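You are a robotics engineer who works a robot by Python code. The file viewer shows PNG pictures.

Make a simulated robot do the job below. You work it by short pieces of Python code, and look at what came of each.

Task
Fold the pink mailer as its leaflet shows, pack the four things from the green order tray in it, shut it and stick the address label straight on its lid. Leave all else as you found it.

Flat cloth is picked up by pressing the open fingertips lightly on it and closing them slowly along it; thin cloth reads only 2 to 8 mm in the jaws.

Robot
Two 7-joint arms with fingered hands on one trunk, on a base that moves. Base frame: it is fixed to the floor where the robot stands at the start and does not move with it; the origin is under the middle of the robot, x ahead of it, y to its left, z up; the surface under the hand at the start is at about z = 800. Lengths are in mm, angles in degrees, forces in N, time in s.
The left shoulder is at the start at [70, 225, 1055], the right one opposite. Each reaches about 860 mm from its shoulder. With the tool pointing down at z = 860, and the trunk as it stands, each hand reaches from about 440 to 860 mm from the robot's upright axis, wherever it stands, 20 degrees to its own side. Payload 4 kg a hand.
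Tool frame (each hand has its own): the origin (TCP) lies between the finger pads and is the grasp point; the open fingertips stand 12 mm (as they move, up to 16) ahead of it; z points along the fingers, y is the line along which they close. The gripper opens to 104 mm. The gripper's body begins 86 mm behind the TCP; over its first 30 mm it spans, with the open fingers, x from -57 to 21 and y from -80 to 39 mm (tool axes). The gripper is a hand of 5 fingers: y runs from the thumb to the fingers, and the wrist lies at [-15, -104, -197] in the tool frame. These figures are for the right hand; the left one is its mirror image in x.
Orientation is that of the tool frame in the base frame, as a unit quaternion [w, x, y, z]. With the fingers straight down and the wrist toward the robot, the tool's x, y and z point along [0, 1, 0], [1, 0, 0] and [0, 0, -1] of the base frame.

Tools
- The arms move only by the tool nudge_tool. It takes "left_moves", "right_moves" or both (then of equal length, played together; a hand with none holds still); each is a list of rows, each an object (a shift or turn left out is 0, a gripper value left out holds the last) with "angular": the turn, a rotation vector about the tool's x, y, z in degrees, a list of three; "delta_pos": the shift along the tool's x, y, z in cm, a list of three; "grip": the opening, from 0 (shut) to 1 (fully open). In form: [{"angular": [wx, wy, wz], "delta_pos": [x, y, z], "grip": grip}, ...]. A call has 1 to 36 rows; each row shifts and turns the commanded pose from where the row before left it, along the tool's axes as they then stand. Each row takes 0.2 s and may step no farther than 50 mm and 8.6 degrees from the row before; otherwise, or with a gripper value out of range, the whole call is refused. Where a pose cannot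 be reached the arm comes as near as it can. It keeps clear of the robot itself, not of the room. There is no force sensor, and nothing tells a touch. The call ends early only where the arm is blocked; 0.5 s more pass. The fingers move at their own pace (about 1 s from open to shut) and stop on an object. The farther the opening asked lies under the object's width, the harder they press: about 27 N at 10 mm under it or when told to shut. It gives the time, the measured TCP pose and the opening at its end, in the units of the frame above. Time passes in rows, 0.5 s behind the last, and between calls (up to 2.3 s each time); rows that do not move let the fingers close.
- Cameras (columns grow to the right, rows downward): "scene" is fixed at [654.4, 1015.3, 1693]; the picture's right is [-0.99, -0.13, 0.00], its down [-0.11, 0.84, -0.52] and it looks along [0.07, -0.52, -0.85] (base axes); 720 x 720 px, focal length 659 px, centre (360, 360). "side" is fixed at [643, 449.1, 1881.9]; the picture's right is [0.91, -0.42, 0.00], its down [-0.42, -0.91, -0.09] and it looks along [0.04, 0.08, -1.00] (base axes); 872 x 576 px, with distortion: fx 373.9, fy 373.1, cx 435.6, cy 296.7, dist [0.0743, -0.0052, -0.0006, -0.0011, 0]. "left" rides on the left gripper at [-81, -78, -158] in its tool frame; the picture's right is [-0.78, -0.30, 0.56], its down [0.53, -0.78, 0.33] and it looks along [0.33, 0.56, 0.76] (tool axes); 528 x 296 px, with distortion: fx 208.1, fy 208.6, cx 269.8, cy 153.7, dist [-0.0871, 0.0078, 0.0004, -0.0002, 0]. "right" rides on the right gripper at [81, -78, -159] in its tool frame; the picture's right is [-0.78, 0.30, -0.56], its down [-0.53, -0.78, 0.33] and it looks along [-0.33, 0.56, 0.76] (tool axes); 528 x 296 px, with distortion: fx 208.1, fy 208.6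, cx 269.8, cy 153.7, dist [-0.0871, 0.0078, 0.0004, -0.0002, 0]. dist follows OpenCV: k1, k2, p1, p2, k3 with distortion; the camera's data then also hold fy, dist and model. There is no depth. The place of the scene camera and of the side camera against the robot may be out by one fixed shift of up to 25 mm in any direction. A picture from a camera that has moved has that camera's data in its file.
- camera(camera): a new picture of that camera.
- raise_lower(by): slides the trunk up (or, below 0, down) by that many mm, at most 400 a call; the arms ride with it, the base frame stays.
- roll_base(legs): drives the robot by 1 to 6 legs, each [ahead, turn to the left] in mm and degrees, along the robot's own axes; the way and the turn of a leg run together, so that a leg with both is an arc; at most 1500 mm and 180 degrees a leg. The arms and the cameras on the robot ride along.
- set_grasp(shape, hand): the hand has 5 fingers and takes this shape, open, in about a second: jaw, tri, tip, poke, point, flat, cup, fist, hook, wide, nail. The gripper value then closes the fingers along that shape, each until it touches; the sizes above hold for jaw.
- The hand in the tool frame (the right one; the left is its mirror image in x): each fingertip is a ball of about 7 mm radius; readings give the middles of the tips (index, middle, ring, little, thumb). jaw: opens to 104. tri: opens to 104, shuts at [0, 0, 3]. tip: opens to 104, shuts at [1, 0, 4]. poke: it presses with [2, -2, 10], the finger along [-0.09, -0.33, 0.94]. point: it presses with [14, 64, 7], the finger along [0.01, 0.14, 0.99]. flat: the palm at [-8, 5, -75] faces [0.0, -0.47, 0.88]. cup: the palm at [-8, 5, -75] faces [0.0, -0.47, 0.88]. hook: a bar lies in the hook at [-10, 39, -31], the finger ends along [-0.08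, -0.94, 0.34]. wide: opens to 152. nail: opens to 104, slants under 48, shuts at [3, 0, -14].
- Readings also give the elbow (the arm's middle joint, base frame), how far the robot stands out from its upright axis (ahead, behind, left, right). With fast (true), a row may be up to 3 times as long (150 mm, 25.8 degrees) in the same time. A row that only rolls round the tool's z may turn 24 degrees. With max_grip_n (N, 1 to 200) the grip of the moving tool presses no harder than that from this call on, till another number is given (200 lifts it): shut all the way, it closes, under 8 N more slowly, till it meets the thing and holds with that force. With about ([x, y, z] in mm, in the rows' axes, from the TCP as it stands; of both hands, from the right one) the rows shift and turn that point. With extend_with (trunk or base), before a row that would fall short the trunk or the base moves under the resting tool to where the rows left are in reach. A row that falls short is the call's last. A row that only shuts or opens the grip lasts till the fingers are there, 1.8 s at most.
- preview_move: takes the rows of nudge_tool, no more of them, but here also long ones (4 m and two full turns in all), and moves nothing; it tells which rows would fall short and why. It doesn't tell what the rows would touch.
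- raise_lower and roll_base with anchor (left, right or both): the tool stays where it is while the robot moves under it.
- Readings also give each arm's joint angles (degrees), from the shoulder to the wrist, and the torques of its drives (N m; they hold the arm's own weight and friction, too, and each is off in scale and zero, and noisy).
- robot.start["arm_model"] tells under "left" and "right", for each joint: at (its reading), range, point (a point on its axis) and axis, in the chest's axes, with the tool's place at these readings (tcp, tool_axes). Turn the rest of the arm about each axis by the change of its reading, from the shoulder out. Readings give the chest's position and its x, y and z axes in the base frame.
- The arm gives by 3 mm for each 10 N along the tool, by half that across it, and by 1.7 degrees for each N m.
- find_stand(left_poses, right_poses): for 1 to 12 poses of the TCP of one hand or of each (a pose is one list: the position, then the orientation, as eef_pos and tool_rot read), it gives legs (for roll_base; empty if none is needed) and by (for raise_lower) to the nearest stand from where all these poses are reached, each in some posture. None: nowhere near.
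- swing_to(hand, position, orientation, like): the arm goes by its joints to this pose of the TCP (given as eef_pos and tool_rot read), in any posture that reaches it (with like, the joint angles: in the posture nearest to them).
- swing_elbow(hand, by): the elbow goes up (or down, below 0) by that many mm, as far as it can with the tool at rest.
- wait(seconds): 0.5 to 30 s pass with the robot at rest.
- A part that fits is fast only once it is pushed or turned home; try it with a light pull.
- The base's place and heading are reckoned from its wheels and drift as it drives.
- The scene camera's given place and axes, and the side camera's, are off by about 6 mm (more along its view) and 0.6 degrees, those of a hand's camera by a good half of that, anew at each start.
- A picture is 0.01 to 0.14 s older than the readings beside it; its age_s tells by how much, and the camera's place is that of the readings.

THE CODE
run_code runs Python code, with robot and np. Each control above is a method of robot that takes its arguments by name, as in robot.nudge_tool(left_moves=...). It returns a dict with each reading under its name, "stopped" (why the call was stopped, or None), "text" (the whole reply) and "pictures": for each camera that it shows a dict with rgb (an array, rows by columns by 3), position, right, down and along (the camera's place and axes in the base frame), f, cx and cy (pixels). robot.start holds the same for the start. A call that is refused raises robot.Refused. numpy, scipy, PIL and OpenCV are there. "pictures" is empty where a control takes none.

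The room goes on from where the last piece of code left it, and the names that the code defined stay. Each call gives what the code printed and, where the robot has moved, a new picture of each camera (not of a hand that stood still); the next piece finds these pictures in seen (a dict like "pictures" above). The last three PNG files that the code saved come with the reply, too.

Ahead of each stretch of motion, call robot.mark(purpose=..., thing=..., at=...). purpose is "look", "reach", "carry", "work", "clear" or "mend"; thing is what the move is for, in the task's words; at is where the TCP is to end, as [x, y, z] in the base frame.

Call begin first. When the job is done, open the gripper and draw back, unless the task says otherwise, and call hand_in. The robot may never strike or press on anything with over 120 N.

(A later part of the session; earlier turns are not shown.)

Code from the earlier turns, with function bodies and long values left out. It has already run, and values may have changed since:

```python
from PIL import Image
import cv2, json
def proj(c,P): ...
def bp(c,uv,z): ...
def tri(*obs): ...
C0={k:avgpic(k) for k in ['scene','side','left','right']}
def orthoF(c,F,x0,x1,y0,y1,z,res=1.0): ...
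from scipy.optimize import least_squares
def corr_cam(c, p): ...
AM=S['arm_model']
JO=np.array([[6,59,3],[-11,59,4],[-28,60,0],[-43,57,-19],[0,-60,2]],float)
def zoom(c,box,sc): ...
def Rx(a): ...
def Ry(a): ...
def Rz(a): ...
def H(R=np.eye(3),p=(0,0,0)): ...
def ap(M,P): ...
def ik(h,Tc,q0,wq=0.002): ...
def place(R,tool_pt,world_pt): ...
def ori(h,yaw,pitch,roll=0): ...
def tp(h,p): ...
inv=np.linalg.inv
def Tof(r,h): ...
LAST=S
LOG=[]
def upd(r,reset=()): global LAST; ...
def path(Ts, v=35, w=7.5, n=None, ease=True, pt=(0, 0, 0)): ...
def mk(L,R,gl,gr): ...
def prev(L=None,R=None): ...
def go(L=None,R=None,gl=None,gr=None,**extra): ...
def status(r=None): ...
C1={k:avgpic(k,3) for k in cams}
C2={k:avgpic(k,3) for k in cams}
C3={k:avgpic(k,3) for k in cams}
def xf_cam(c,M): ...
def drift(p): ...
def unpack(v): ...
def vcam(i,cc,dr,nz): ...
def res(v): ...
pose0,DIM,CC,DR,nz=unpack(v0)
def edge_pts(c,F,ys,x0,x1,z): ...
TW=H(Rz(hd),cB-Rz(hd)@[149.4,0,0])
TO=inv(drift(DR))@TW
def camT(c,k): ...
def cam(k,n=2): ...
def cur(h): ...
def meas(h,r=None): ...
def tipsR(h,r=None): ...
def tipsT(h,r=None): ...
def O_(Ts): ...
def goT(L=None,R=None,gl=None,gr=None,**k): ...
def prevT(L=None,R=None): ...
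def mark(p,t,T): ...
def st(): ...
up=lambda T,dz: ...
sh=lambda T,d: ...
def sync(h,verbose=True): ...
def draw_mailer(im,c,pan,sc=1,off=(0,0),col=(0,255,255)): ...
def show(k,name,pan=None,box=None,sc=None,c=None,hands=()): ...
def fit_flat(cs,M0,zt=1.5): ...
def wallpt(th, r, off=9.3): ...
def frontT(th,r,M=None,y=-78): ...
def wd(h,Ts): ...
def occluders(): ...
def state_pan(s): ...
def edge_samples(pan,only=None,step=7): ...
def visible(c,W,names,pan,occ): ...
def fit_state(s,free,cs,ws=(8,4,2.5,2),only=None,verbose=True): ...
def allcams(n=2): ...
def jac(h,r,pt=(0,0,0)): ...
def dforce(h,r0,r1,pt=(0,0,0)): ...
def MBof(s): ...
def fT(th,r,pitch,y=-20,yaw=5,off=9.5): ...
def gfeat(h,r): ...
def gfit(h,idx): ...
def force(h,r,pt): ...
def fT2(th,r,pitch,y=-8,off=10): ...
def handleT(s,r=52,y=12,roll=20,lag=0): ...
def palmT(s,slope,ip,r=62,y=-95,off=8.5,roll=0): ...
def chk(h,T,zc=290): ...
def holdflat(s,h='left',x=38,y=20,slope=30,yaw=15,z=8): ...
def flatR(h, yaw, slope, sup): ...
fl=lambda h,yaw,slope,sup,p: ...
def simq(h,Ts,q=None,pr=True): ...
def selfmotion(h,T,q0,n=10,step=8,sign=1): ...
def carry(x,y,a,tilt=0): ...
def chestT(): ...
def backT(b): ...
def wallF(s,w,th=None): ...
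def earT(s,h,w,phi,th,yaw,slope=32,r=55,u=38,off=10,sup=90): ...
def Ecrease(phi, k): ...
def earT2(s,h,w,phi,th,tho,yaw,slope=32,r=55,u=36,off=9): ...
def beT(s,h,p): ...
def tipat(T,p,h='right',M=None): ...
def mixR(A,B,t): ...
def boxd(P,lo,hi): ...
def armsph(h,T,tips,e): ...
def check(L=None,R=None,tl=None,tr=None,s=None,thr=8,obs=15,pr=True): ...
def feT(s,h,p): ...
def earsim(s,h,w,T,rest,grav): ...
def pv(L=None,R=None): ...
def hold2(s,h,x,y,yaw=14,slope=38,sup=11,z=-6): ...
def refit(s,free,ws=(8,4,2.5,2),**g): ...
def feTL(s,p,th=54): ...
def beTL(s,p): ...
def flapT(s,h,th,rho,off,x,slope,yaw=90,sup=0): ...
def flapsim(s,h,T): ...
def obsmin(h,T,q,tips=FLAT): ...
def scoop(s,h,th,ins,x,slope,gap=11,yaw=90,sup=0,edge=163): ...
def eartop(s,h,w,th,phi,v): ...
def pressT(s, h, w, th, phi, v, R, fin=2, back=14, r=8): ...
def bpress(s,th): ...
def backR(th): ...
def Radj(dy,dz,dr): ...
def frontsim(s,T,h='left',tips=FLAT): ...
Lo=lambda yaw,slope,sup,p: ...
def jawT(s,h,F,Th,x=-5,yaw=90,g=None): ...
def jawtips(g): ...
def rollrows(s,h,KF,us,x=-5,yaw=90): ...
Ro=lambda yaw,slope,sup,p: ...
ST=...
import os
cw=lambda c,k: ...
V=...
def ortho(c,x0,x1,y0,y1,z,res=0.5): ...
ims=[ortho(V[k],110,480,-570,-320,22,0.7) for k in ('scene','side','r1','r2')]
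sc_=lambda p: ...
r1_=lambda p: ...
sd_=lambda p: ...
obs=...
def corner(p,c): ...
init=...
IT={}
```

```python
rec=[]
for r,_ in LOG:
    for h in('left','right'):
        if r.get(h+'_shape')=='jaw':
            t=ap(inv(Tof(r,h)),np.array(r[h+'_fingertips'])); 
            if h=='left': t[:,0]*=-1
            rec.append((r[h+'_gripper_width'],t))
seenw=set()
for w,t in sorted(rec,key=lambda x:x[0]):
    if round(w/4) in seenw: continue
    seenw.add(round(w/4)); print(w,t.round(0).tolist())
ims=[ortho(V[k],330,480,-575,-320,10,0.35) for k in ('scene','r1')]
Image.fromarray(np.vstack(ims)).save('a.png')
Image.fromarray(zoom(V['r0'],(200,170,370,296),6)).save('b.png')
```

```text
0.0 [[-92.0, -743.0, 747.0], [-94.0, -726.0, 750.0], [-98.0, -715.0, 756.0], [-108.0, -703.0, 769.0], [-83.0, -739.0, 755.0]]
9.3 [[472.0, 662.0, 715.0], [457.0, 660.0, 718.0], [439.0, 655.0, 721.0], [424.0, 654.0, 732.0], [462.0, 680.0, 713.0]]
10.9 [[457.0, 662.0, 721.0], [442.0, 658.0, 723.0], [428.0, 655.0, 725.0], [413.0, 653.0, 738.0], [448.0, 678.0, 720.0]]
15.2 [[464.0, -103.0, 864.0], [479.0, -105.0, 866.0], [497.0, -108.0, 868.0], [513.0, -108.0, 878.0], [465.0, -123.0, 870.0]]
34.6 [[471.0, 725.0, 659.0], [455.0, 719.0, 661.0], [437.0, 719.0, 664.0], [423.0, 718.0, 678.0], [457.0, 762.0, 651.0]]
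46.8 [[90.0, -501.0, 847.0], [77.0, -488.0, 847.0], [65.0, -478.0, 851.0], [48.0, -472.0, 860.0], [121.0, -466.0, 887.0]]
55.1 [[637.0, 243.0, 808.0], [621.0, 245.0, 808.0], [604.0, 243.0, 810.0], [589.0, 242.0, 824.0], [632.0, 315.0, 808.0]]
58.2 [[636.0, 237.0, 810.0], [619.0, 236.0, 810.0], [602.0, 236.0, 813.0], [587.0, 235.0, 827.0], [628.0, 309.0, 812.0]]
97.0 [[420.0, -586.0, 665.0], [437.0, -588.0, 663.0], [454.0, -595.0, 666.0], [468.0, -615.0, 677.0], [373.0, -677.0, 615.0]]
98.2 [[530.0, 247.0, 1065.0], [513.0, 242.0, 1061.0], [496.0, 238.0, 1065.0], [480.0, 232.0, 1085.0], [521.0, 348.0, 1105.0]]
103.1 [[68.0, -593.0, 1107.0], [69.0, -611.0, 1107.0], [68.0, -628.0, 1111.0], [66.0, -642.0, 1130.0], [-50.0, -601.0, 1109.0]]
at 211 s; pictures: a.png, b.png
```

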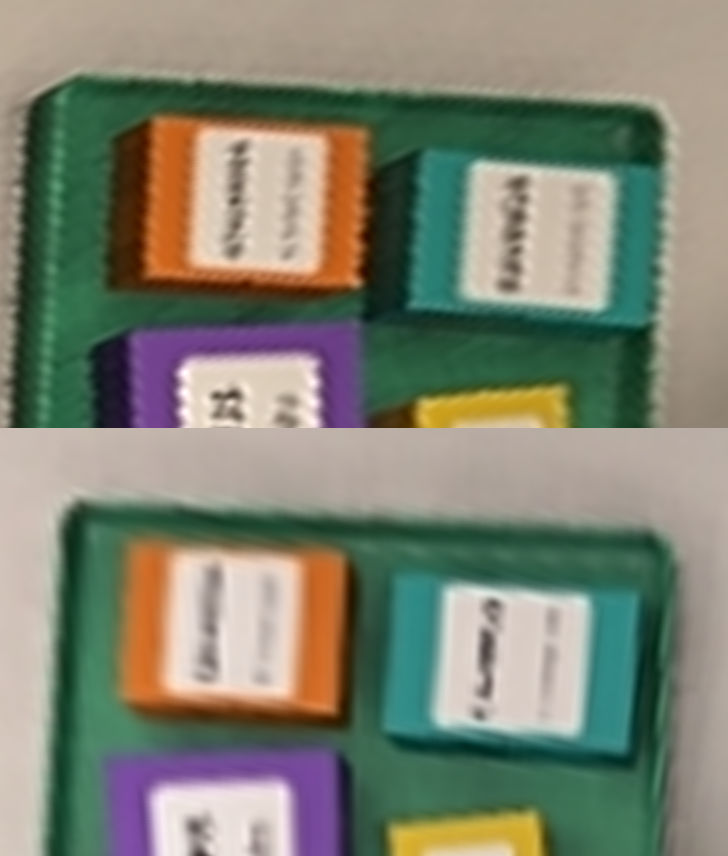

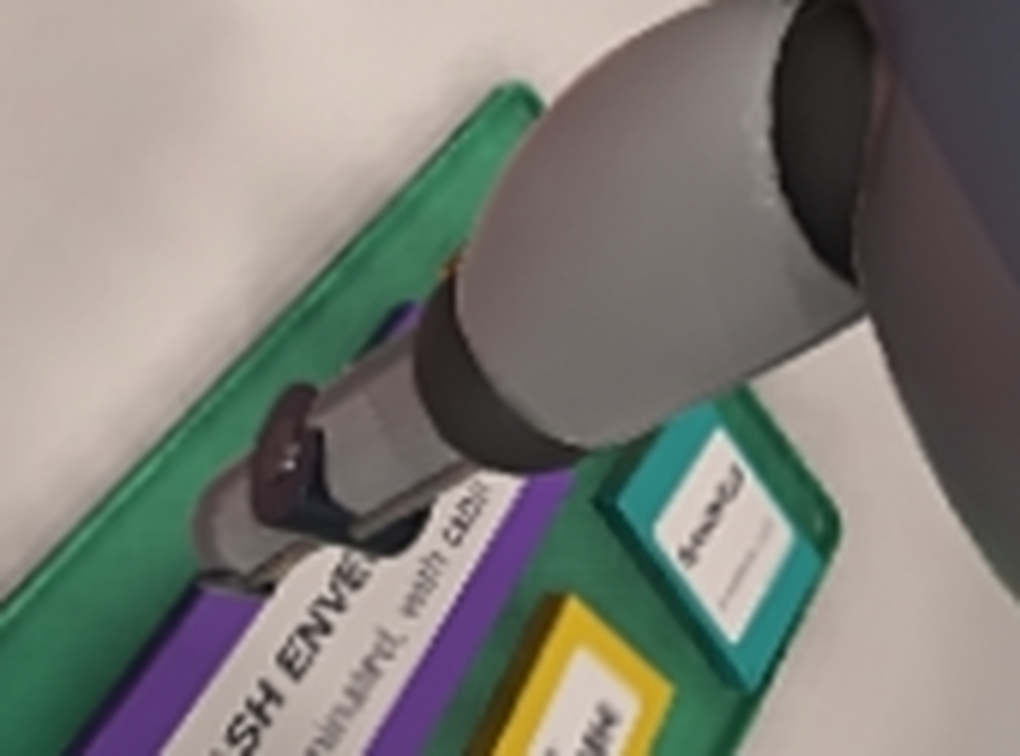

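```python
rec=[]
for r,_ in LOG:
    for h in('left','right'):
        if r.get(h+'_shape')=='jaw':
            t=np.array(r[h+'_fingertips'],float)
            if h=='left': t[:,0]*=-1
            rec.append((r[h+'_gripper_width'],t))
seenw=set()
for w,t in sorted(rec,key=lambda x:x[0]):
    if round(w/3) in seenw: continue
    seenw.add(round(w/3)); print(w,t.round(0).tolist())
# tray: outer top rim edge lines
tl={'far':[('scene',sc_((100,330))),('scene',sc_((300,105))),('r1',r1_((1018,250))),('r1',r1_((1078,590))),('side',sd_((932,200))),('side',sd_((949,450)))],
    'left':[('scene',sc_((200,437))),('scene',sc_((800,680))),('r1',r1_((250,66))),('r1',r1_((900,170))),('side',sd_((300,136))),('side',sd_((800,137)))],
    'right':[('scene',sc_((600,158))),('scene',sc_((1050,320))),('r1',r1_((200,720))),('r1',r1_((800,673)))],
    'near':[('scene',sc_((1130,425))),('scene',sc_((960,675))),('r1',r1_((128,130))),('r1',r1_((48,640))),('side',sd_((62,200))),('side',sd_((62,450)))]}
def f(p):
    x,y,a,L,Wd,z=p; M=inv(H(Rz(a),(x,y,0))); out=[]
    for n,l in tl.items():
        for k,uv in l:
            q=ap(M,bp(V[k],np.array(uv),z)); out.append({'far':q[0]-L/2,'near':q[0]+L/2,'left':q[1]-Wd/2,'right':q[1]+Wd/2}[n])
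    return np.array(out)
sol=least_squares(f,(285,-440,-3,320,210,12)); TR=sol.x; print(TR.round(1),sol.fun.round(1))
Mt=H(Rz(TR[2]),(TR[0],TR[1],0))
for n in IT: print(n,np.array([ap(inv(Mt),corner(IT[n],c))[:2] for c in [(1,1,1),(1,-1,1),(-1,-1,1),(-1,1,1)]]).round().tolist())
```

```text
0.0 [[3.0, 4.0, 2.0], [-14.0, 3.0, 3.0], [-26.0, 2.0, -1.0], [-42.0, 2.0, -13.0], [-0.0, -8.0, 2.0]]
9.3 [[7.0, 9.0, 3.0], [-9.0, 8.0, 1.0], [-27.0, 10.0, -1.0], [-42.0, 9.0, -12.0], [1.0, -11.0, 2.0]]
10.9 [[4.0, 9.0, 3.0], [-12.0, 10.0, 2.0], [-27.0, 10.0, 1.0], [-42.0, 11.0, -12.0], [-1.0, -8.0, 1.0]]
15.2 [[5.0, 11.0, 3.0], [-10.0, 12.0, 1.0], [-28.0, 14.0, -1.0], [-44.0, 15.0, -11.0], [-0.0, -8.0, -0.0]]
34.6 [[6.0, 23.0, 4.0], [-11.0, 26.0, 3.0], [-28.0, 22.0, 1.0], [-43.0, 24.0, -12.0], [2.0, -17.0, 1.0]]
46.8 [[7.0, 30.0, 4.0], [-12.0, 32.0, 4.0], [-27.0, 31.0, -0.0], [-43.0, 32.0, -12.0], [-0.0, -32.0, 3.0]]
55.1 [[6.0, 36.0, 3.0], [-11.0, 34.0, 3.0], [-27.0, 36.0, 1.0], [-42.0, 38.0, -12.0], [-0.0, -36.0, 3.0]]
56.7 [[6.0, 35.0, 4.0], [-11.0, 36.0, 4.0], [-27.0, 36.0, 1.0], [-42.0, 38.0, -12.0], [0.0, -36.0, 2.0]]
59.2 [[6.0, 36.0, 5.0], [-11.0, 36.0, 4.0], [-27.0, 36.0, 1.0], [-42.0, 38.0, -12.0], [3.0, -38.0, 2.0]]
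97.0 [[6.0, 61.0, 2.0], [-11.0, 65.0, 3.0], [-28.0, 67.0, -3.0], [-45.0, 61.0, -22.0], [9.0, -54.0, 4.0]]
98.2 [[6.0, 59.0, 2.0], [-12.0, 63.0, 4.0], [-29.0, 63.0, -0.0], [-45.0, 59.0, -21.0], [10.0, -50.0, 4.0]]
103.1 [[6.0, 58.0, 3.0], [-11.0, 60.0, 4.0], [-28.0, 59.0, -0.0], [-42.0, 56.0, -19.0], [-1.0, -59.0, 2.0]]
103.7 [[6.0, 58.0, 3.0], [-12.0, 59.0, 4.0], [-28.0, 60.0, -0.0], [-43.0, 57.0, -18.0], [-0.0, -59.0, 2.0]]
[ 284.6 -439.2   -2.9  328.4  214.9   10.6] [-1.2  0.9  1.8 -0.5 -0.7 -0.4 -0.8  0.1 -0.2 -0.2  0.7  0.4  1.1 -0.8
 -0.1 -0.1  0.1 -0.6  0.1 -0.8  1.   0. ]
purple [[73.0, 83.0], [81.0, 4.0], [-83.0, -10.0], [-90.0, 69.0]]
yellow [[54.0, -16.0], [62.0, -67.0], [-81.0, -89.0], [-89.0, -38.0]]
orange [[148.0, 79.0], [148.0, 4.0], [93.0, 4.0], [93.0, 79.0]]
teal [[141.0, -14.0], [139.0, -99.0], [85.0, -98.0], [86.0, -13.0]]
at 211 s; pictures: none, as the robot has not moved
```

```python
c=cam('scene',6); c2=cam('side',6)
Image.fromarray(zoom(c,(120,480,290,640),6)).save('a.png')
Image.fromarray(zoom(c2,(410,140,495,220),12)).save('b.png')
Image.fromarray(np.hstack([C0['left']['rgb'],C3['left']['rgb']])).save('c.png')
```

```text
at 211 s; pictures: a.png, b.png, c.png
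```

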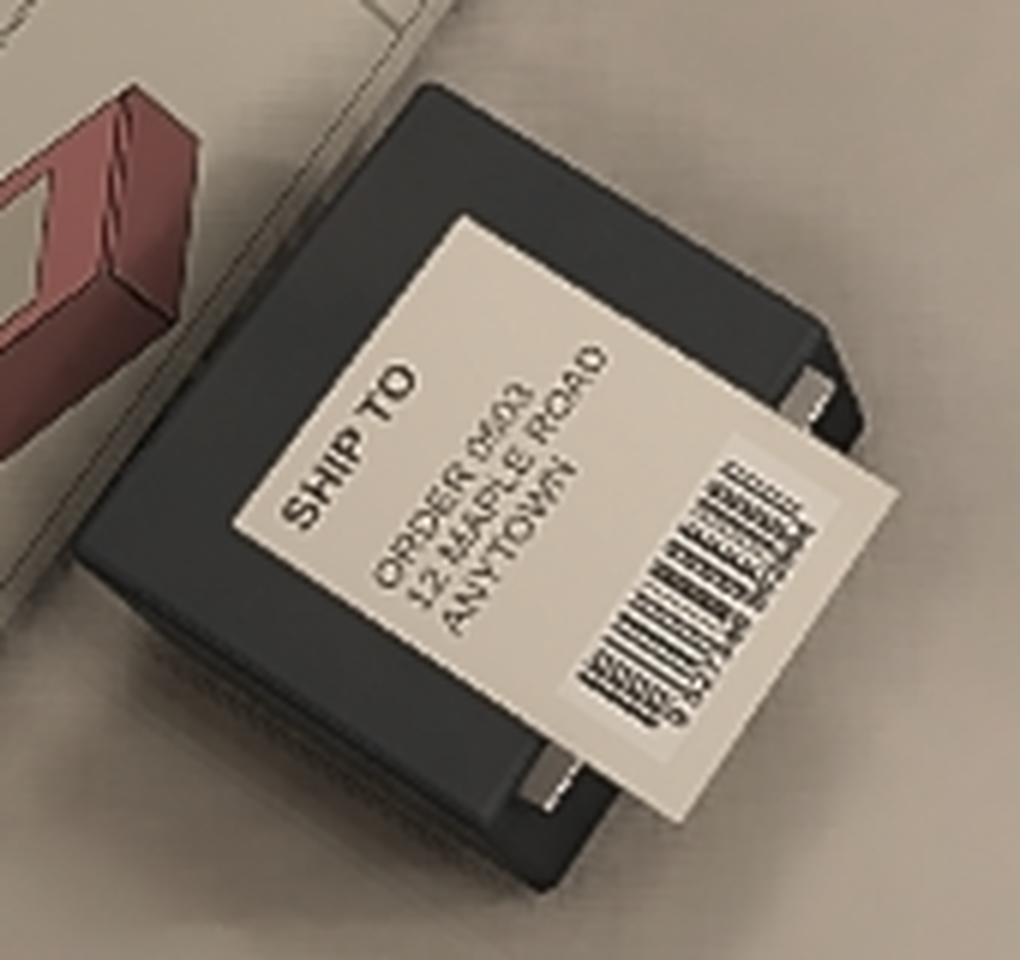

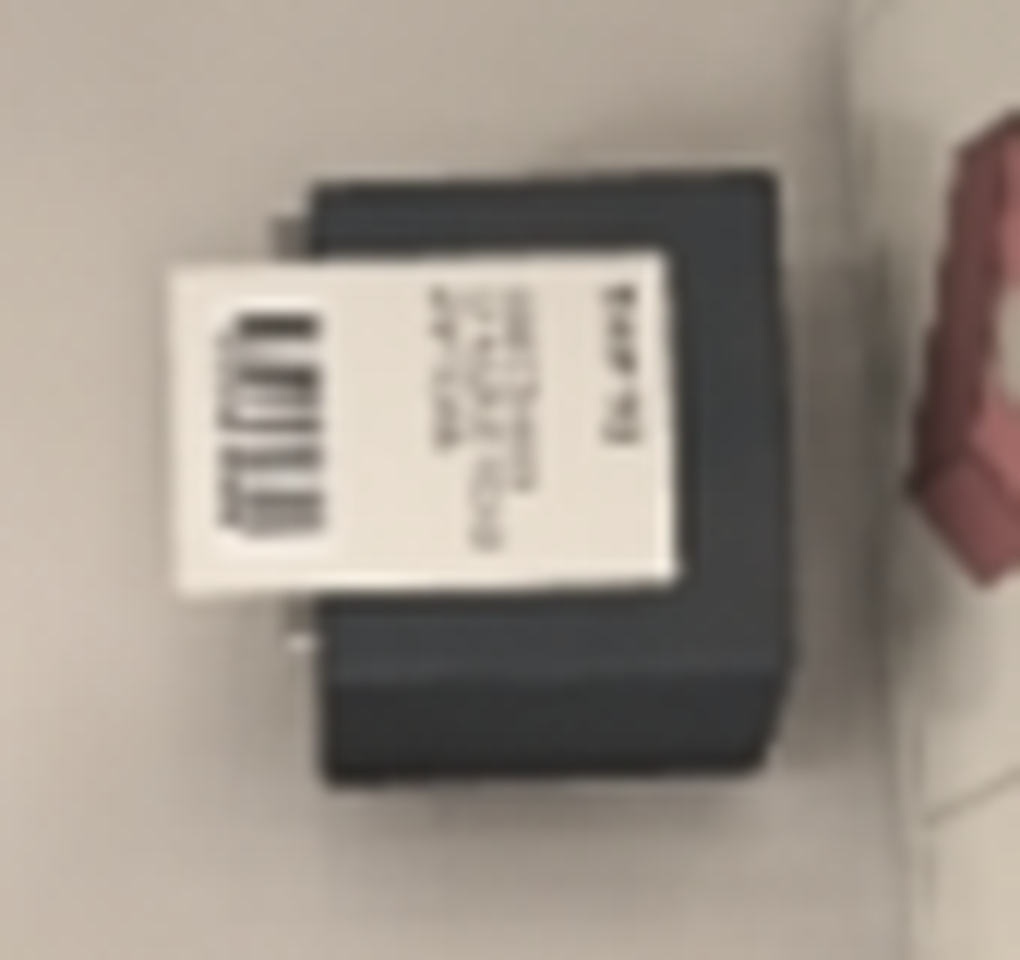

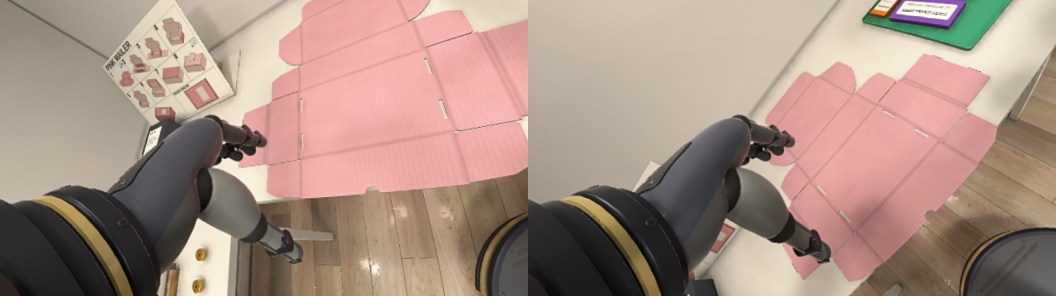

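```python
a_=lambda p:np.array((120+p[0]/6-0.5,480+p[1]/6-0.5)); b_=lambda p:np.array((410+p[0]/12-0.5,140+p[1]/12-0.5))
pts={'lab far-right':((465,211),(680,580)),'lab far-left':((230,523),(666,252)),'lab near-left':((680,826),(167,267)),'lab near-right':((903,492),(178,598)),
 'top far-right':((430,80),(797,662)),'top far-left':((72,550),(777,170)),'top near-left':((490,830),(310,183)),'top near-right':((822,322),(322,682)),'bot near-right':((868,428),(322,786)),
 'bar near-right':((835,385),(283,650)),'bar near-left':((548,812),(270,217))}
LB={}
for n,(p,q) in pts.items():
    X,e=tri((c,a_(p)),(c2,b_(q))); LB[n]=X; print(n,X.round(1),e)
print(bp(c,a_((545,893)),0).round(1),bp(c,a_((868,428)),0).round(1),bp(c2,b_((322,786)),0).round(1),bp(c2,b_((765,772)),0).round(1))
# leaflet corners
for p,q in [((226/1.5,345/1.5),(866/1.5,388/1.5)),((402/1.5,567/1.5),(739/1.5,419/1.5)),((138/1.5,935/1.5),(720/1.5,212/1.5))]: print(tri((c,np.array(p)-.5),(c2,np.array(q)-.5)))
```

```text
lab far-right [259.5 573.7  74.7] [array([-0.5, -0.1]), array([-0.2,  0.1])]
lab far-left [261.9 650.8  75.2] [array([-0.1, -0. ]), array([-0.1,  0. ])]
lab near-left [147.1 654.9  74.4] [array([-0.1, -0. ]), array([-0.,  0.])]
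lab near-right [144.7 577.9  72.3] [array([-0.2, -0. ]), array([-0.1,  0. ])]
top far-right [284.9 553.2  73. ] [array([-0.8, -0.1]), array([-0.3,  0.2])]
top far-left [289.2 670.6  70.1] [array([-0.3, -0. ]), array([-0.1,  0.1])]
top near-left [180.9 673.8  71.5] [array([-0.5, -0.1]), array([-0.2,  0.1])]
top near-right [177.5 556.1  74.3] [array([0.7, 0.1]), array([ 0.3, -0.2])]
bot near-right [176.9 557.3  -1.1] [array([-0.1, -0. ]), array([-0.,  0.])]
bar near-right [168.9 565.4  70.6] [array([0.6, 0.1]), array([ 0.2, -0.1])]
bar near-left [171.6 665.3  74.1] [array([-0.1, -0. ]), array([-0.,  0.])]
[182.5 674.5   0. ] [176.5 557.5   0. ] [176.9 556.9   0. ] [285.9 553.5   0. ]
(array([469.27455108, 325.78719328, 262.75544226]), [array([-0.8, -0.2]), array([-0.5,  0.3])])
(array([323.19748961, 326.15908002,   1.78695334]), [array([-1.1, -0.2]), array([-0.5,  0.3])])
(array([318.39135466, 742.36492668,   1.94523834]), [array([1.3, 0.1]), array([ 0.4, -0.4])])
at 211 s; pictures: none, as the robot has not moved
```

```python
print(chestT().round(2))
```

```text
[[ 1.0000e+00  2.0000e-02 -0.0000e+00 -4.3358e+02]
 [-2.0000e-02  1.0000e+00 -0.0000e+00 -2.8020e+01]
 [ 0.0000e+00  0.0000e+00  1.0000e+00  3.8050e+02]
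 [ 0.0000e+00  0.0000e+00  0.0000e+00  1.0000e+00]]
at 211 s; pictures: none, as the robot has not moved
```

```python
def LFm(s): return state_pan(s)['lid'][0]@H(np.eye(3),(159.9,0,0))      # (u,y,n)
def mir(h,R): return R if h=='right' else np.diag([1,-1,1])@R@np.diag([-1,1,1])
HS=np.array([[1,0,0],[0,0,1],[0,-1,0]],float)    # columns: tool x=+u, tool y=-n, tool z=+y
def lidT(s,h,pt,u,ay,n,yaw=0,roll=0,dip=0):
    # pt: tool point (right-hand convention) put at lid coords (u,|y|,n); yaw>0 turns tool z toward +n; roll about y (toward the tuck fold); dip>0 points toward the hinge
    R=mir(h,Ry(-roll)@Rx(yaw)@Rz(dip)@HS); sy=1 if h=='left' else -1
    return LFm(s)@place(R,tp(h,pt),(u,sy*ay,n))
def lam(s): return 180-s['back']-s['lid']
def multi(h,T,C,seeds):
    best=None; lo,hi=np.array(AM[h]['range']).T
    for q0 in seeds:
        q,e,pts=ik(h,inv(C)@T,q0); m=min((q-lo).min(),(hi-q).min())
        if best is None or (e>1,-m)<(best[1]>1,-best[2]): best=(q.round().astype(int).tolist(),round(e),round(m),ap(C,pts[3]).round().astype(int).tolist())
    return best
qR=np.array(LAST['right_joint angles'],float); qL=np.array(LAST['left_joint angles'],float); print(qR,qL)
for d,bx,by in [(150,270,-27),(180,280,-27)]:
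    C=H(np.eye(3),(d,-3,0))@chestT(); s=dict(ST,x=bx,y=by,a=0); M=MBof(s); print('---',d,bx)
    it=lambda n,yaw: place(ori('right',IT[n][2]+yaw,0),(0,0,0),(IT[n][0],IT[n][1],15))
    KP={'purple90':it('purple',90),'purple-90':it('purple',-90),'yellow90':it('yellow',90),'yellow-90':it('yellow',-90),'teal0':it('teal',0),'orange90':it('orange',90),'orange-90':it('orange',-90),
     'put':M@place(ori('right',0,0),(0,0,0),(0,-10,14)),'sweep0':lidT(s,'right',JO[1],70,170,-10),'sweep1':lidT(s,'right',JO[1],70,115,55),
     'tuck0':lidT(s,'right',(0,0,0),210,90,0),'tuck1':lidT(s,'right',(0,0,0),140,90,45,roll=115),
     'V0':lidT(s,'right',jawtips(.42)[1],100,100,-8,yaw=26),'V1':lidT(dict(s,lid=60),'right',jawtips(.42)[1],100,100,-8,yaw=26),
     'tin':M@place(ori('right',0,50),(0,0,0),(-60,-10,125))}
    for k,T in KP.items(): print(k,multi('right',T,C,[qR]))
```

```text
[ 59.4  23.7 -59.5  70.1  80.6 -82.2 -62.2] [ 66.9  39.  -79.3  87.4  88.1 -63.7 -38. ]
--- 150 270
purple90 ([55, 43, -48, 49, 98, -89, -97], 0, 26, [-6, -474, 247])
purple-90 ([105, 29, -146, 84, 85, -68, -171], 170, 1, [68, -414, 441])
yellow90 ([63, 41, -51, 24, 95, -98, -118], 0, 17, [18, -464, 274])
yellow-90 ([108, 41, -146, 84, 80, -63, -171], 219, 1, [28, -469, 445])
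teal0 ([52, 44, -44, 53, 58, -50, 3], 0, 51, [-19, -481, 240])
orange90 ([69, 27, -50, 18, 91, -84, -105], 46, 16, [86, -366, 308])
orange-90 ([89, 19, -134, 43, 88, -76, -171], 243, 1, [97, -357, 359])
put ([42, 12, -59, 94, 10, -86, 58], 0, 29, [7, -311, 144])
sweep0 ([26, 39, -25, 83, 124, -40, 16], 0, 40, [-89, -459, 153])
sweep1 ([18, 43, -29, 102, 117, -26, 25], 0, 42, [-128, -478, 151])
tuck0 ([48, 33, -37, 82, 105, -34, 43], 0, 56, [1, -430, 203])
tuck1 ([62, 6, -20, 12, 142, -112, -119], 11, 3, [90, -283, 262])
V0 ([88, -3, -33, 3, 119, -110, -39], 280, 1, [112, -236, 387])
V1 ([34, 26, -25, 64, 133, -76, -56], 0, 31, [-38, -396, 140])
tin ([-10, -8, -38, 119, -63, -41, 44], 0, 15, [-255, -201, 57])
--- 180 280
purple90 ([50, 49, -47, 60, 100, -87, -93], 0, 28, [-8, -499, 243])
purple-90 ([107, 32, -146, 91, 82, -69, -171], 158, 1, [89, -425, 450])
yellow90 ([54, 49, -48, 43, 100, -96, -110], 0, 19, [1, -501, 260])
yellow-90 ([111, 44, -146, 91, 77, -64, -171], 216, 1, [42, -484, 454])
teal0 ([46, 50, -43, 64, 57, -50, 8], 0, 62, [-20, -504, 237])
orange90 ([69, 28, -49, 18, 91, -86, -106], 26, 16, [114, -372, 305])
orange-90 ([93, 22, -138, 55, 89, -74, -171], 219, 1, [121, -376, 383])
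put ([40, 13, -59, 98, 9, -88, 59], 0, 27, [29, -315, 137])
sweep0 ([22, 41, -25, 88, 125, -38, 16], 0, 39, [-76, -470, 153])
sweep1 ([15, 46, -29, 106, 117, -24, 25], 0, 38, [-114, -487, 155])
tuck0 ([46, 36, -38, 88, 104, -32, 47], 0, 56, [18, -444, 201])
tuck1 ([54, 9, -20, 27, 145, -107, -114], 0, 8, [88, -306, 205])
V0 ([47, 23, -29, 52, 125, -74, 8], 0, 39, [48, -383, 185])
V1 ([30, 28, -25, 70, 134, -74, -55], 0, 30, [-27, -407, 133])
tin ([-13, -6, -40, 122, -66, -42, 45], 0, 17, [-242, -207, 58])
at 211 s; pictures: none, as the robot has not moved
```

```python
M0=MBof(ST); S2=dict(ST,a=-1.0,x=125,y=-30); M1=MBof(S2)
Ms=path([M0,M1],v=10,w=2.2); L=[M@inv(M0)@cur('left') for M in Ms]; R=[M@inv(M0)@cur('right') for M in Ms]; print(len(L))
check(L=L,R=R)
mark('carry','pink mailer',up(R[-1],0) if False else H(np.eye(3),(160,-3,0))@R[-1])
r=goT(L=L,R=R)
r=upd(robot.roll_base(legs=[[160,0]]),reset=('left','right'))
print(r['text'][:600]); print(r['robot x, y, heading'], chestT().round(2))
print(meas('left')[:3,3].round(1),meas('right')[:3,3].round(1))
```

```text
6
end q {'left': [68, 33, -79, 79, 92, -68, -51], 'right': [56, 29, -59, 79, 78, -79, -50]}
time: 214.5
left_eef_pos: [726.3, 330.5, 832.7]
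left_tool_rot: [-0.092, 0.977, -0.192, 0.019]
left_gripper_width: 9.0
left_shape: jaw
left_fingertips: [[-7.2, 8.8, 3.3], [8.6, 7.6, 0.7], [26.9, 8.9, -1.0], [42.5, 8.7, -11.6], [-1.0, -10.8, 2.0]]
left_joint angles: [67.7, 34.2, -78.5, 79.9, 92.1, -67.8, -50.5]
left_joint torques: [21.69, -1.46, 7.91, 3.14, 0.49, 0.95, -0.14]
left_elbow: [624.4, 660.2, 1074.5]
right_eef_pos: [636.5, 104.5, 834.1]
right_tool_rot: [-0.016, 0.189, 0.977, -0.094]
right_gripper_width: 13.5
right_shape: jaw
right_fingertips: [[6.0, 11.4, 3.0], [-9.7, 12.4, 0.8], [-27.
[172.0, 418.5, -21.8] [[ 1.0000e+00  1.0000e-02 -0.0000e+00 -2.7271e+02]
 [-1.0000e-02  1.0000e+00  0.0000e+00 -2.8530e+01]
 [ 0.0000e+00 -0.0000e+00  1.0000e+00  3.7990e+02]
 [ 0.0000e+00  0.0000e+00  0.0000e+00  1.0000e+00]]
[280.6  91.1  32.9] [ 279.  -152.1   34.3]
at 215 s; pictures: scene, right, left, side
```

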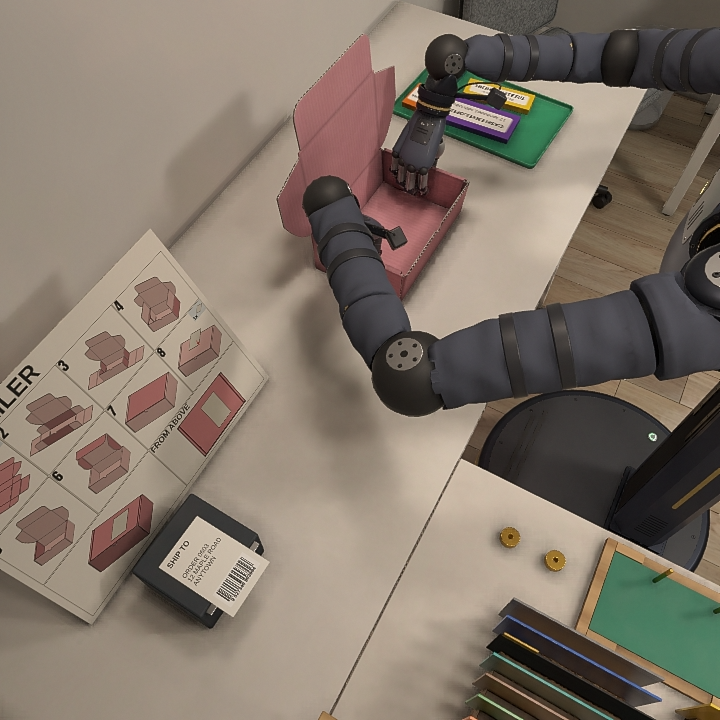

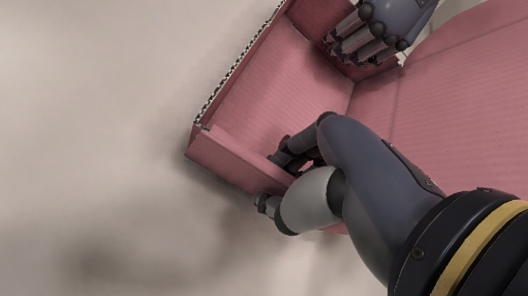

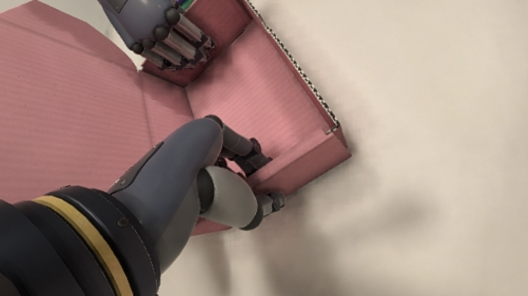

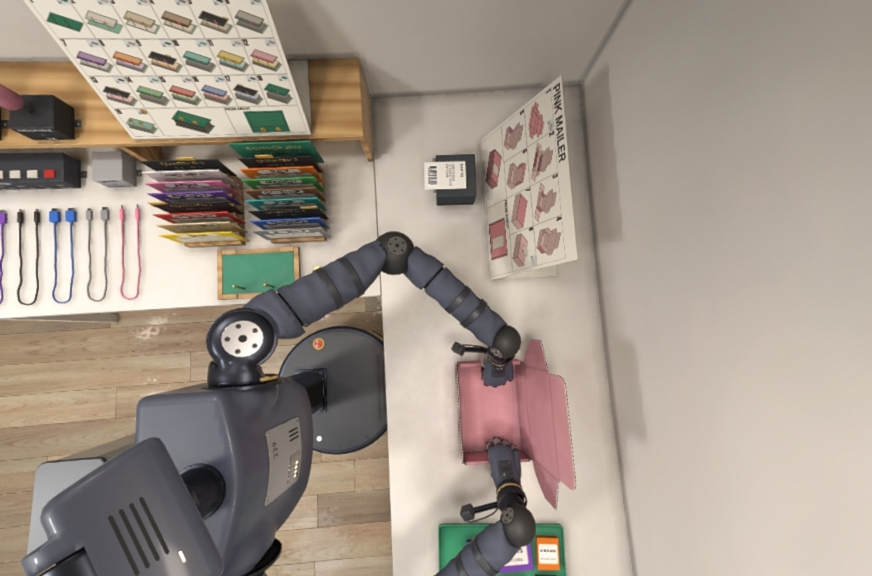

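```python
K=allcams(2)
s=dict(ST,x=285,y=-31,a=-0.7)
sa=fit_state(s,['x','y','a','back','front','lid'],[K['scene'],K['side']],ws=(6,4,2.5,2))
sb=fit_state(s,['x','y','a','back','front','lid'],[K['left'],K['right']],ws=(6,4,2.5,2))
sa2=fit_state(dict(sa,back=84,front=87.5,lid=0),['x','y','a'],[K['scene'],K['side']],ws=(4,2.5,2))
sb2=fit_state(dict(sb,back=84,front=87.5,lid=0),['x','y','a'],[K['left'],K['right']],ws=(4,2.5,2))
show('scene','a.png',state_pan(sa),(260,20,520,320),3.5,K['scene'],hands=('left','right'))
show('side','b.png',state_pan(sa),(430,310,620,540),4.5,K['side'],hands=('left','right'))
```

```text
{'x': (286.3, 0.2), 'y': (-28.9, 0.2), 'a': (-0.4, 0.1), 'back': (84.3, 0.3), 'front': (86.5, 0.3), 'lid': (-0.6, 0.4)} n [445, 681] med 0.26
{'x': (283.4, 0.1), 'y': (-28.1, 0.2), 'a': (-0.2, 0.1), 'back': (82.8, 0.4), 'front': (87.5, 0.1), 'lid': (1.3, 0.8)} n [303, 263] med 0.42
{'x': (286.3, 0.1), 'y': (-28.9, 0.2), 'a': (-0.5, 0.1)} n [445, 683] med 0.25
{'x': (283.4, 0.1), 'y': (-28.2, 0.1), 'a': (-0.2, 0.1)} n [302, 256] med 0.45
at 215 s; pictures: a.png, b.png
```

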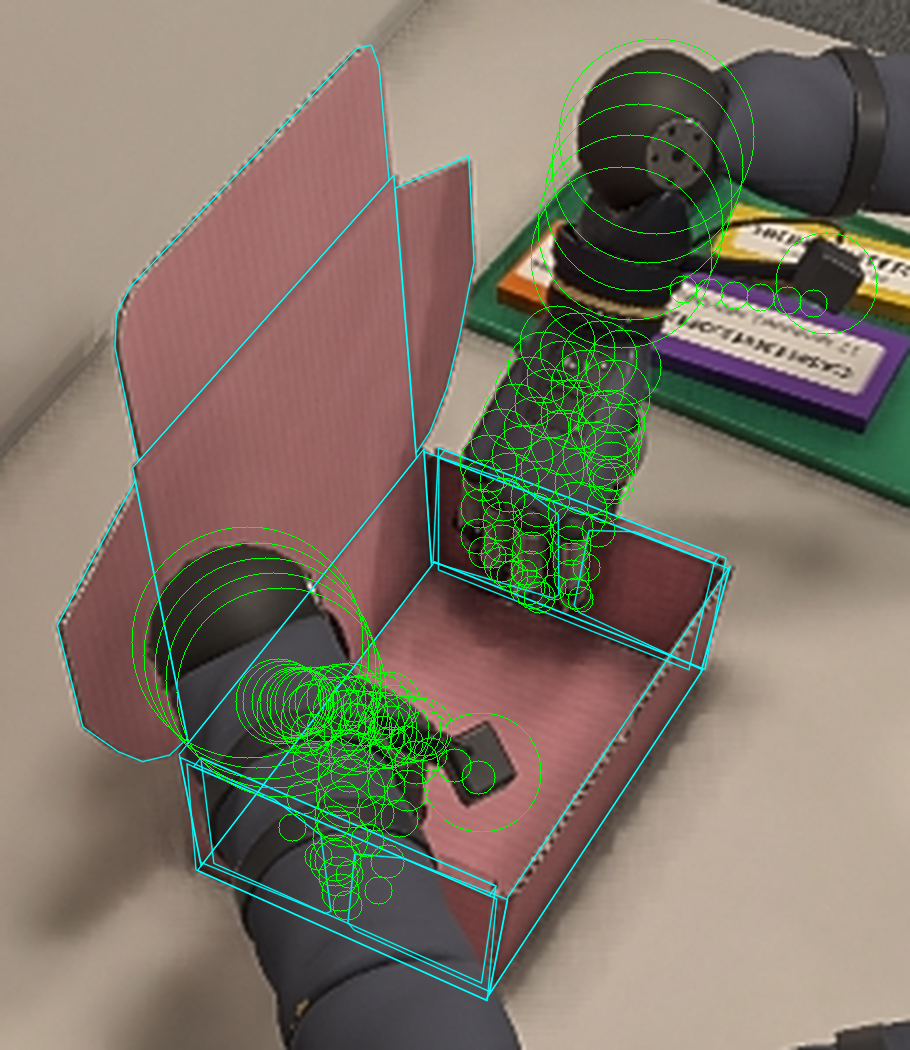

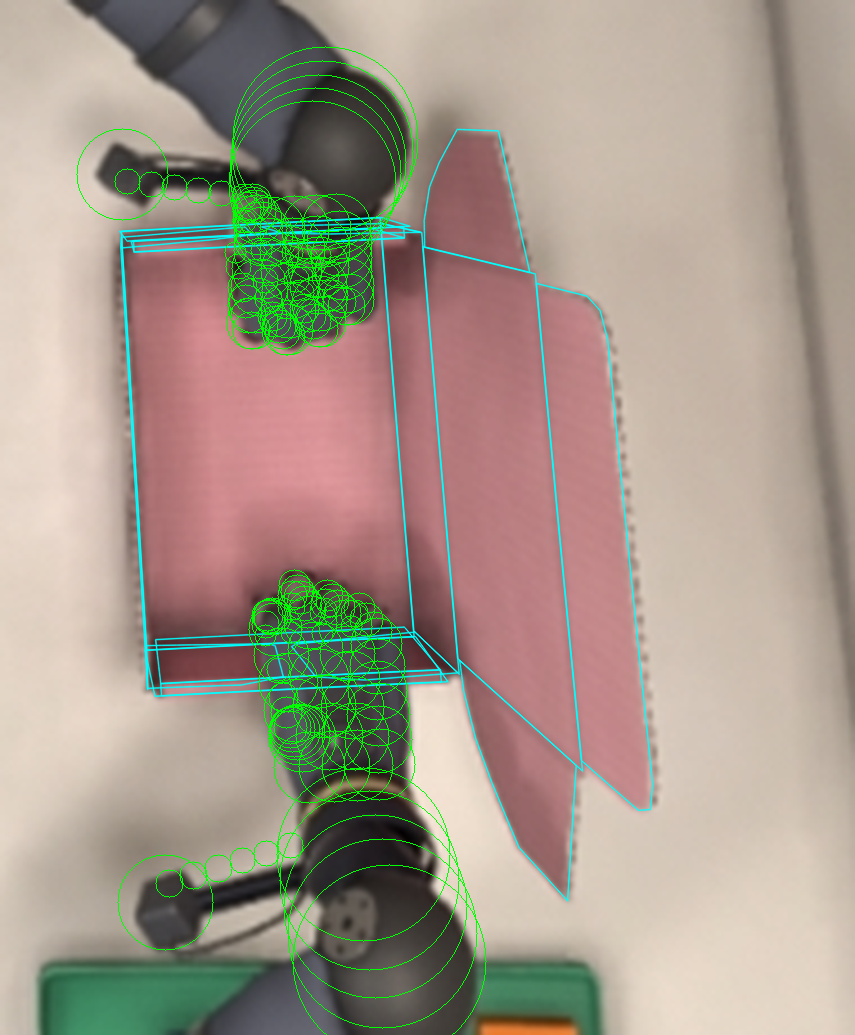

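```python
TO=TO@H(Rz(-0.25),(283.6,-28.3,0))@inv(H(Rz(-0.4),(286.3,-28.9,0)))
K=allcams(1); ST=fit_state(sa,['x','y','a','back','front','lid'],list(K.values()),ws=(4,2.5,2)); MB=MBof(ST)
def pickT(n,yaw,z,dx=0,dy=0):
    T=place(ori('right',IT[n][2]+yaw,0),(0,0,0),(IT[n][0],IT[n][1],z)); return T@H(np.eye(3),(dx,dy,0))
c0=cur('right'); T1=pickT('purple',90,70,dy=3)
W=[c0,up(c0,45),H(np.eye(3),(0,-25,85))@c0@H(Rx(0)),H(np.eye(3),(0,100,45))@T1,T1]
P=[c0,c0]+path(W,v=38)
G=[0.3,0.3]+list(np.round(np.interp(np.arange(len(P)-2),[0,3,6],[0.3,0.3,0.88]),2))
print(len(P),G)
check(R=P,tr=[jawtips(g) for g in G],s=ST,thr=6)
```

```text
{'x': (286.2, 0.1), 'y': (-28.9, 0.1), 'a': (-0.4, 0.0), 'back': (83.8, 0.2), 'front': (87.3, 0.1), 'lid': (0.1, 0.3)} n [443, 674, 302, 267] med 0.28
12 [0.3, 0.3, np.float64(0.3), np.float64(0.3), np.float64(0.3), np.float64(0.3), np.float64(0.49), np.float64(0.69), np.float64(0.88), np.float64(0.88), np.float64(0.88), np.float64(0.88)]
end q {'left': [68, 34, -78, 80, 92, -68, -50], 'right': [55, 48, -45, 60, 99, -93, -89]}
at 215 s; pictures: none, as the robot has not moved
```

```python
mark('reach','purple cash envelopes from the green order tray',P[-1])
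r=goT(R=P,gr=[float(g) for g in G])
K=allcams(2)
S1=fit_state(ST,['x','y','a','back','front','lid','outR','inR'],list(K.values()),ws=(4,2.5,2))
def draw_items(im,c,sc,off,names=None):
    for n,p in IT.items():
        if names and n not in names: continue
        q=(proj(c,np.array([corner(p,k) for k in [(1,1,1),(1,-1,1),(-1,-1,1),(-1,1,1)]]))+0.5-off)*sc
        cv2.polylines(im,[np.round(q*16).astype(np.int32)],True,(255,255,0),1,cv2.LINE_AA,4)
def showI(k,name,box,sc):
    im=zoom(K[k],box,sc); draw_items(im,K[k],sc,np.array(box[:2])); Image.fromarray(im).save(name)
showI('right','a.png',(60,40,420,296),3)
show('left','b.png',None,(60,0,400,200),3.2,K['left'])
show('scene','c.png',None,(330,110,490,310),5,K['scene'])
```

```text
{'x': (288.3, 0.1), 'y': (-31.2, 0.2), 'a': (-0.1, 0.0), 'back': (84.0, 0.2), 'front': (87.3, 0.2), 'lid': (0.0, 0.3), 'outR': (89.3, 0.2), 'inR': (177.9, 0.4)} n [486, 720, 323, 515] med 0.31
at 219 s; pictures: scene, right, side, a.png, b.png, c.png
```

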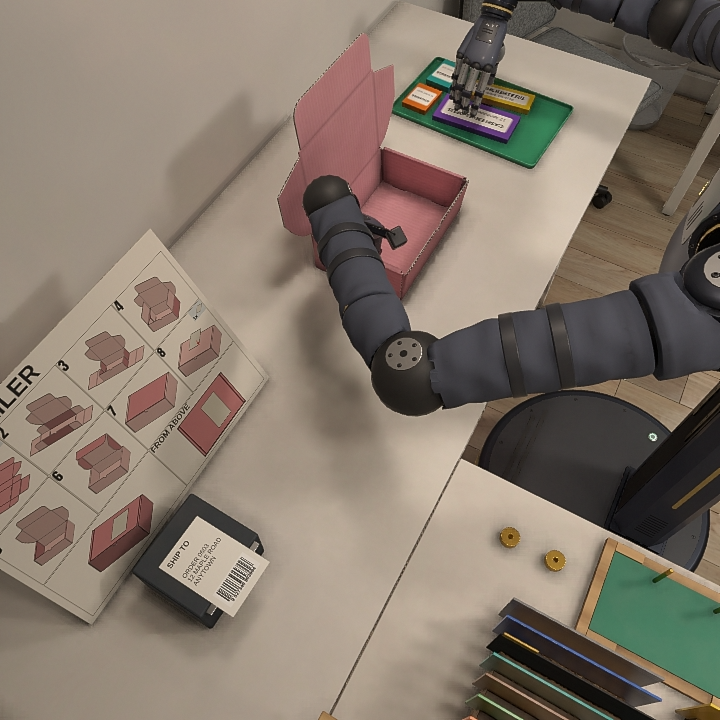

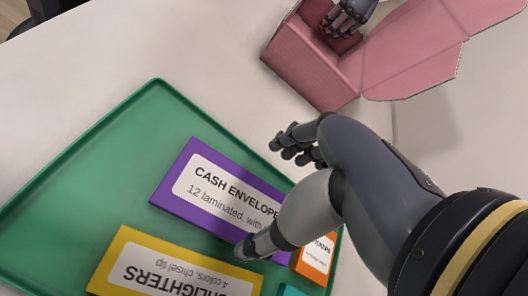

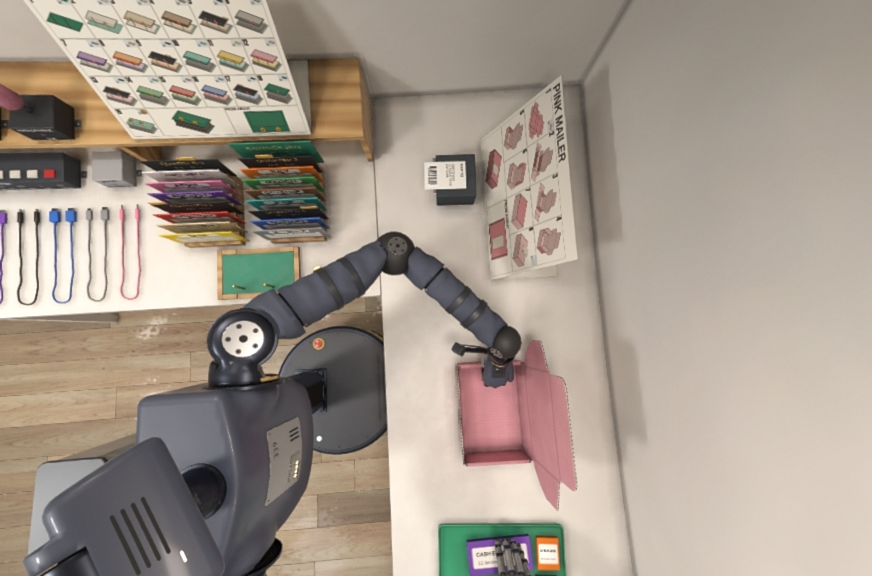

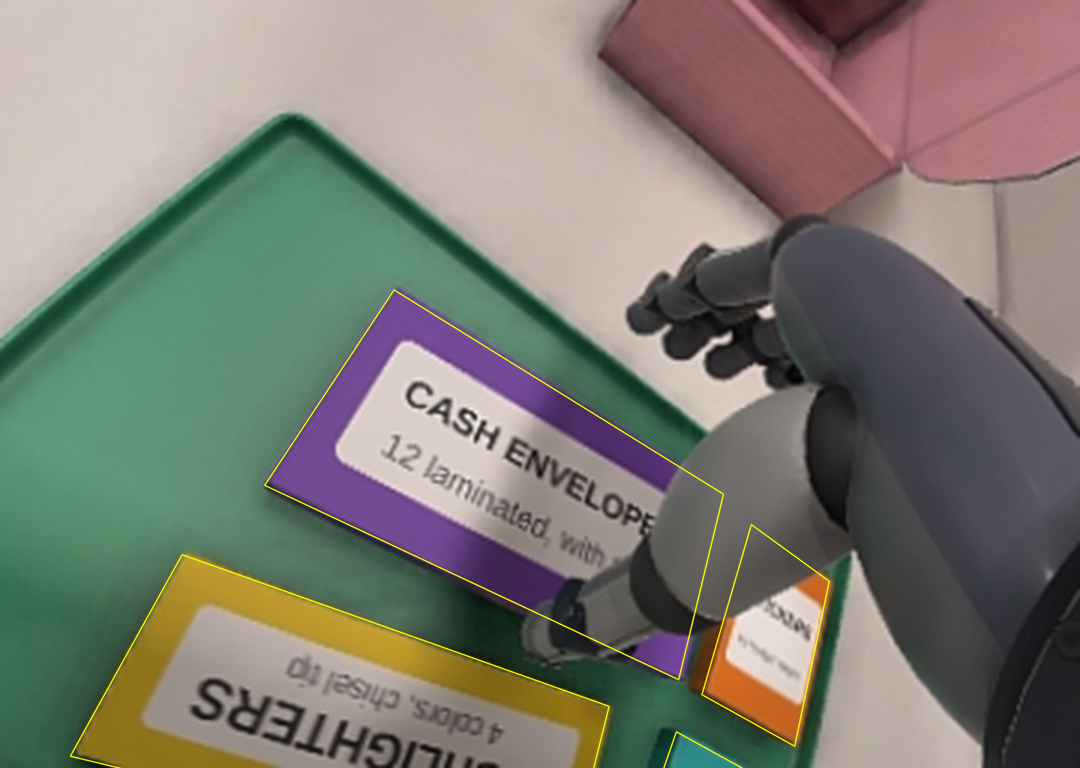

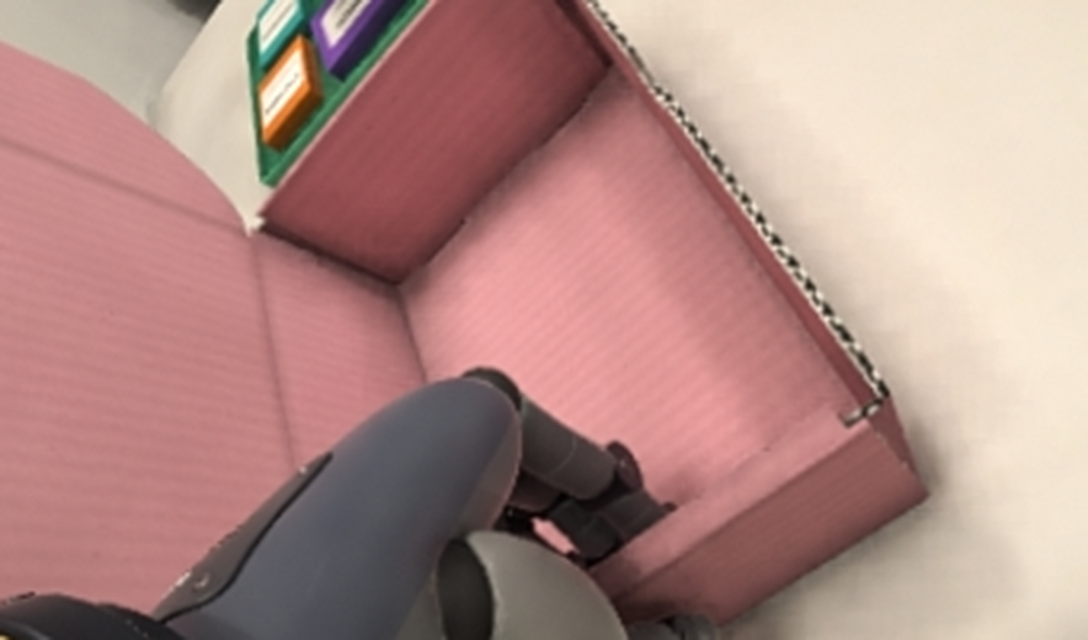

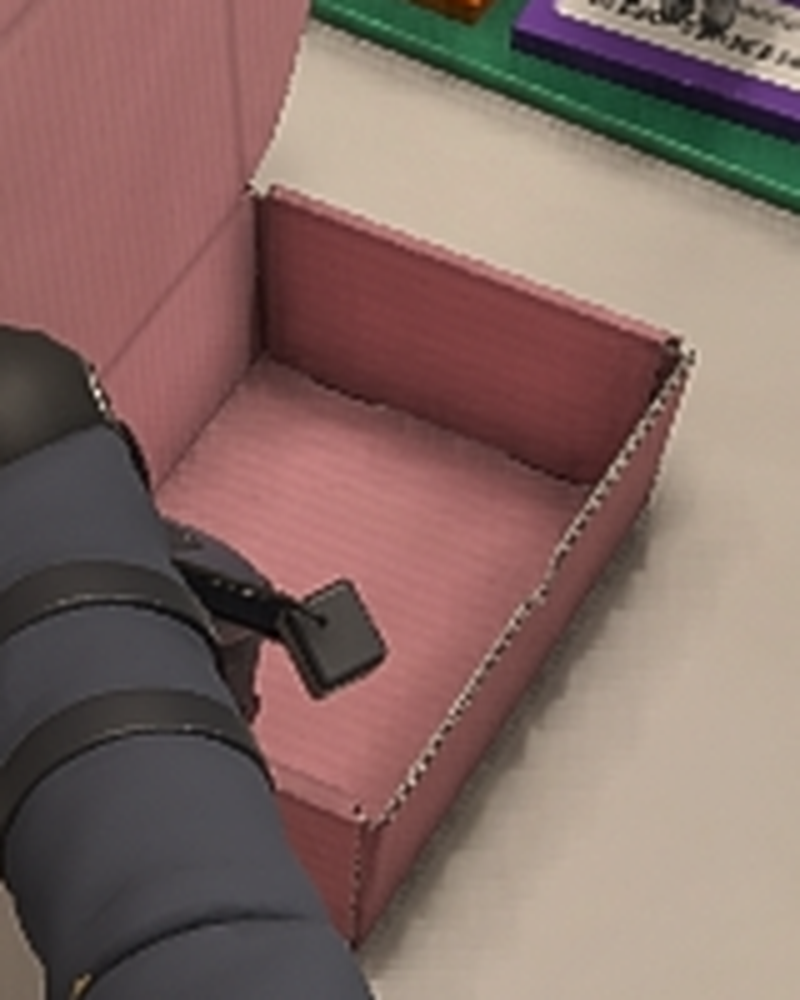

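```python
ST=S1; MB=MBof(ST)
print(tipsR('right').round(1),LAST['right_gripper_width'],(meas('right')[:3,3]-cur('right')[:3,3]).round(1))
Tg=pickT('purple',90,15.2,dy=2.5)
P=[up(Tg,38),up(Tg,16),up(Tg,4),Tg,Tg]
mark('reach','purple cash envelopes from the green order tray',Tg)
r=goT(R=P+[Tg],gr=[0.88]*5+[0.6])
print(r['right_gripper_width'],tipsT('right').round(1))
```

```text
[[  5.5  53.    3.7]
 [-11.5  53.2   3.4]
 [-28.5  52.5   1.1]
 [-43.   51.  -16.3]
 [ -0.3 -54.4   2.4]] 91.7 [-0.1  1.4 -1.4]
76.5 [[ 272.7 -353.5   11.8]
 [ 289.6 -353.2   13.2]
 [ 306.3 -352.3   15.9]
 [ 320.6 -353.7   29. ]
 [ 281.2 -442.    11.2]]
at 221 s; pictures: scene, right, side
```

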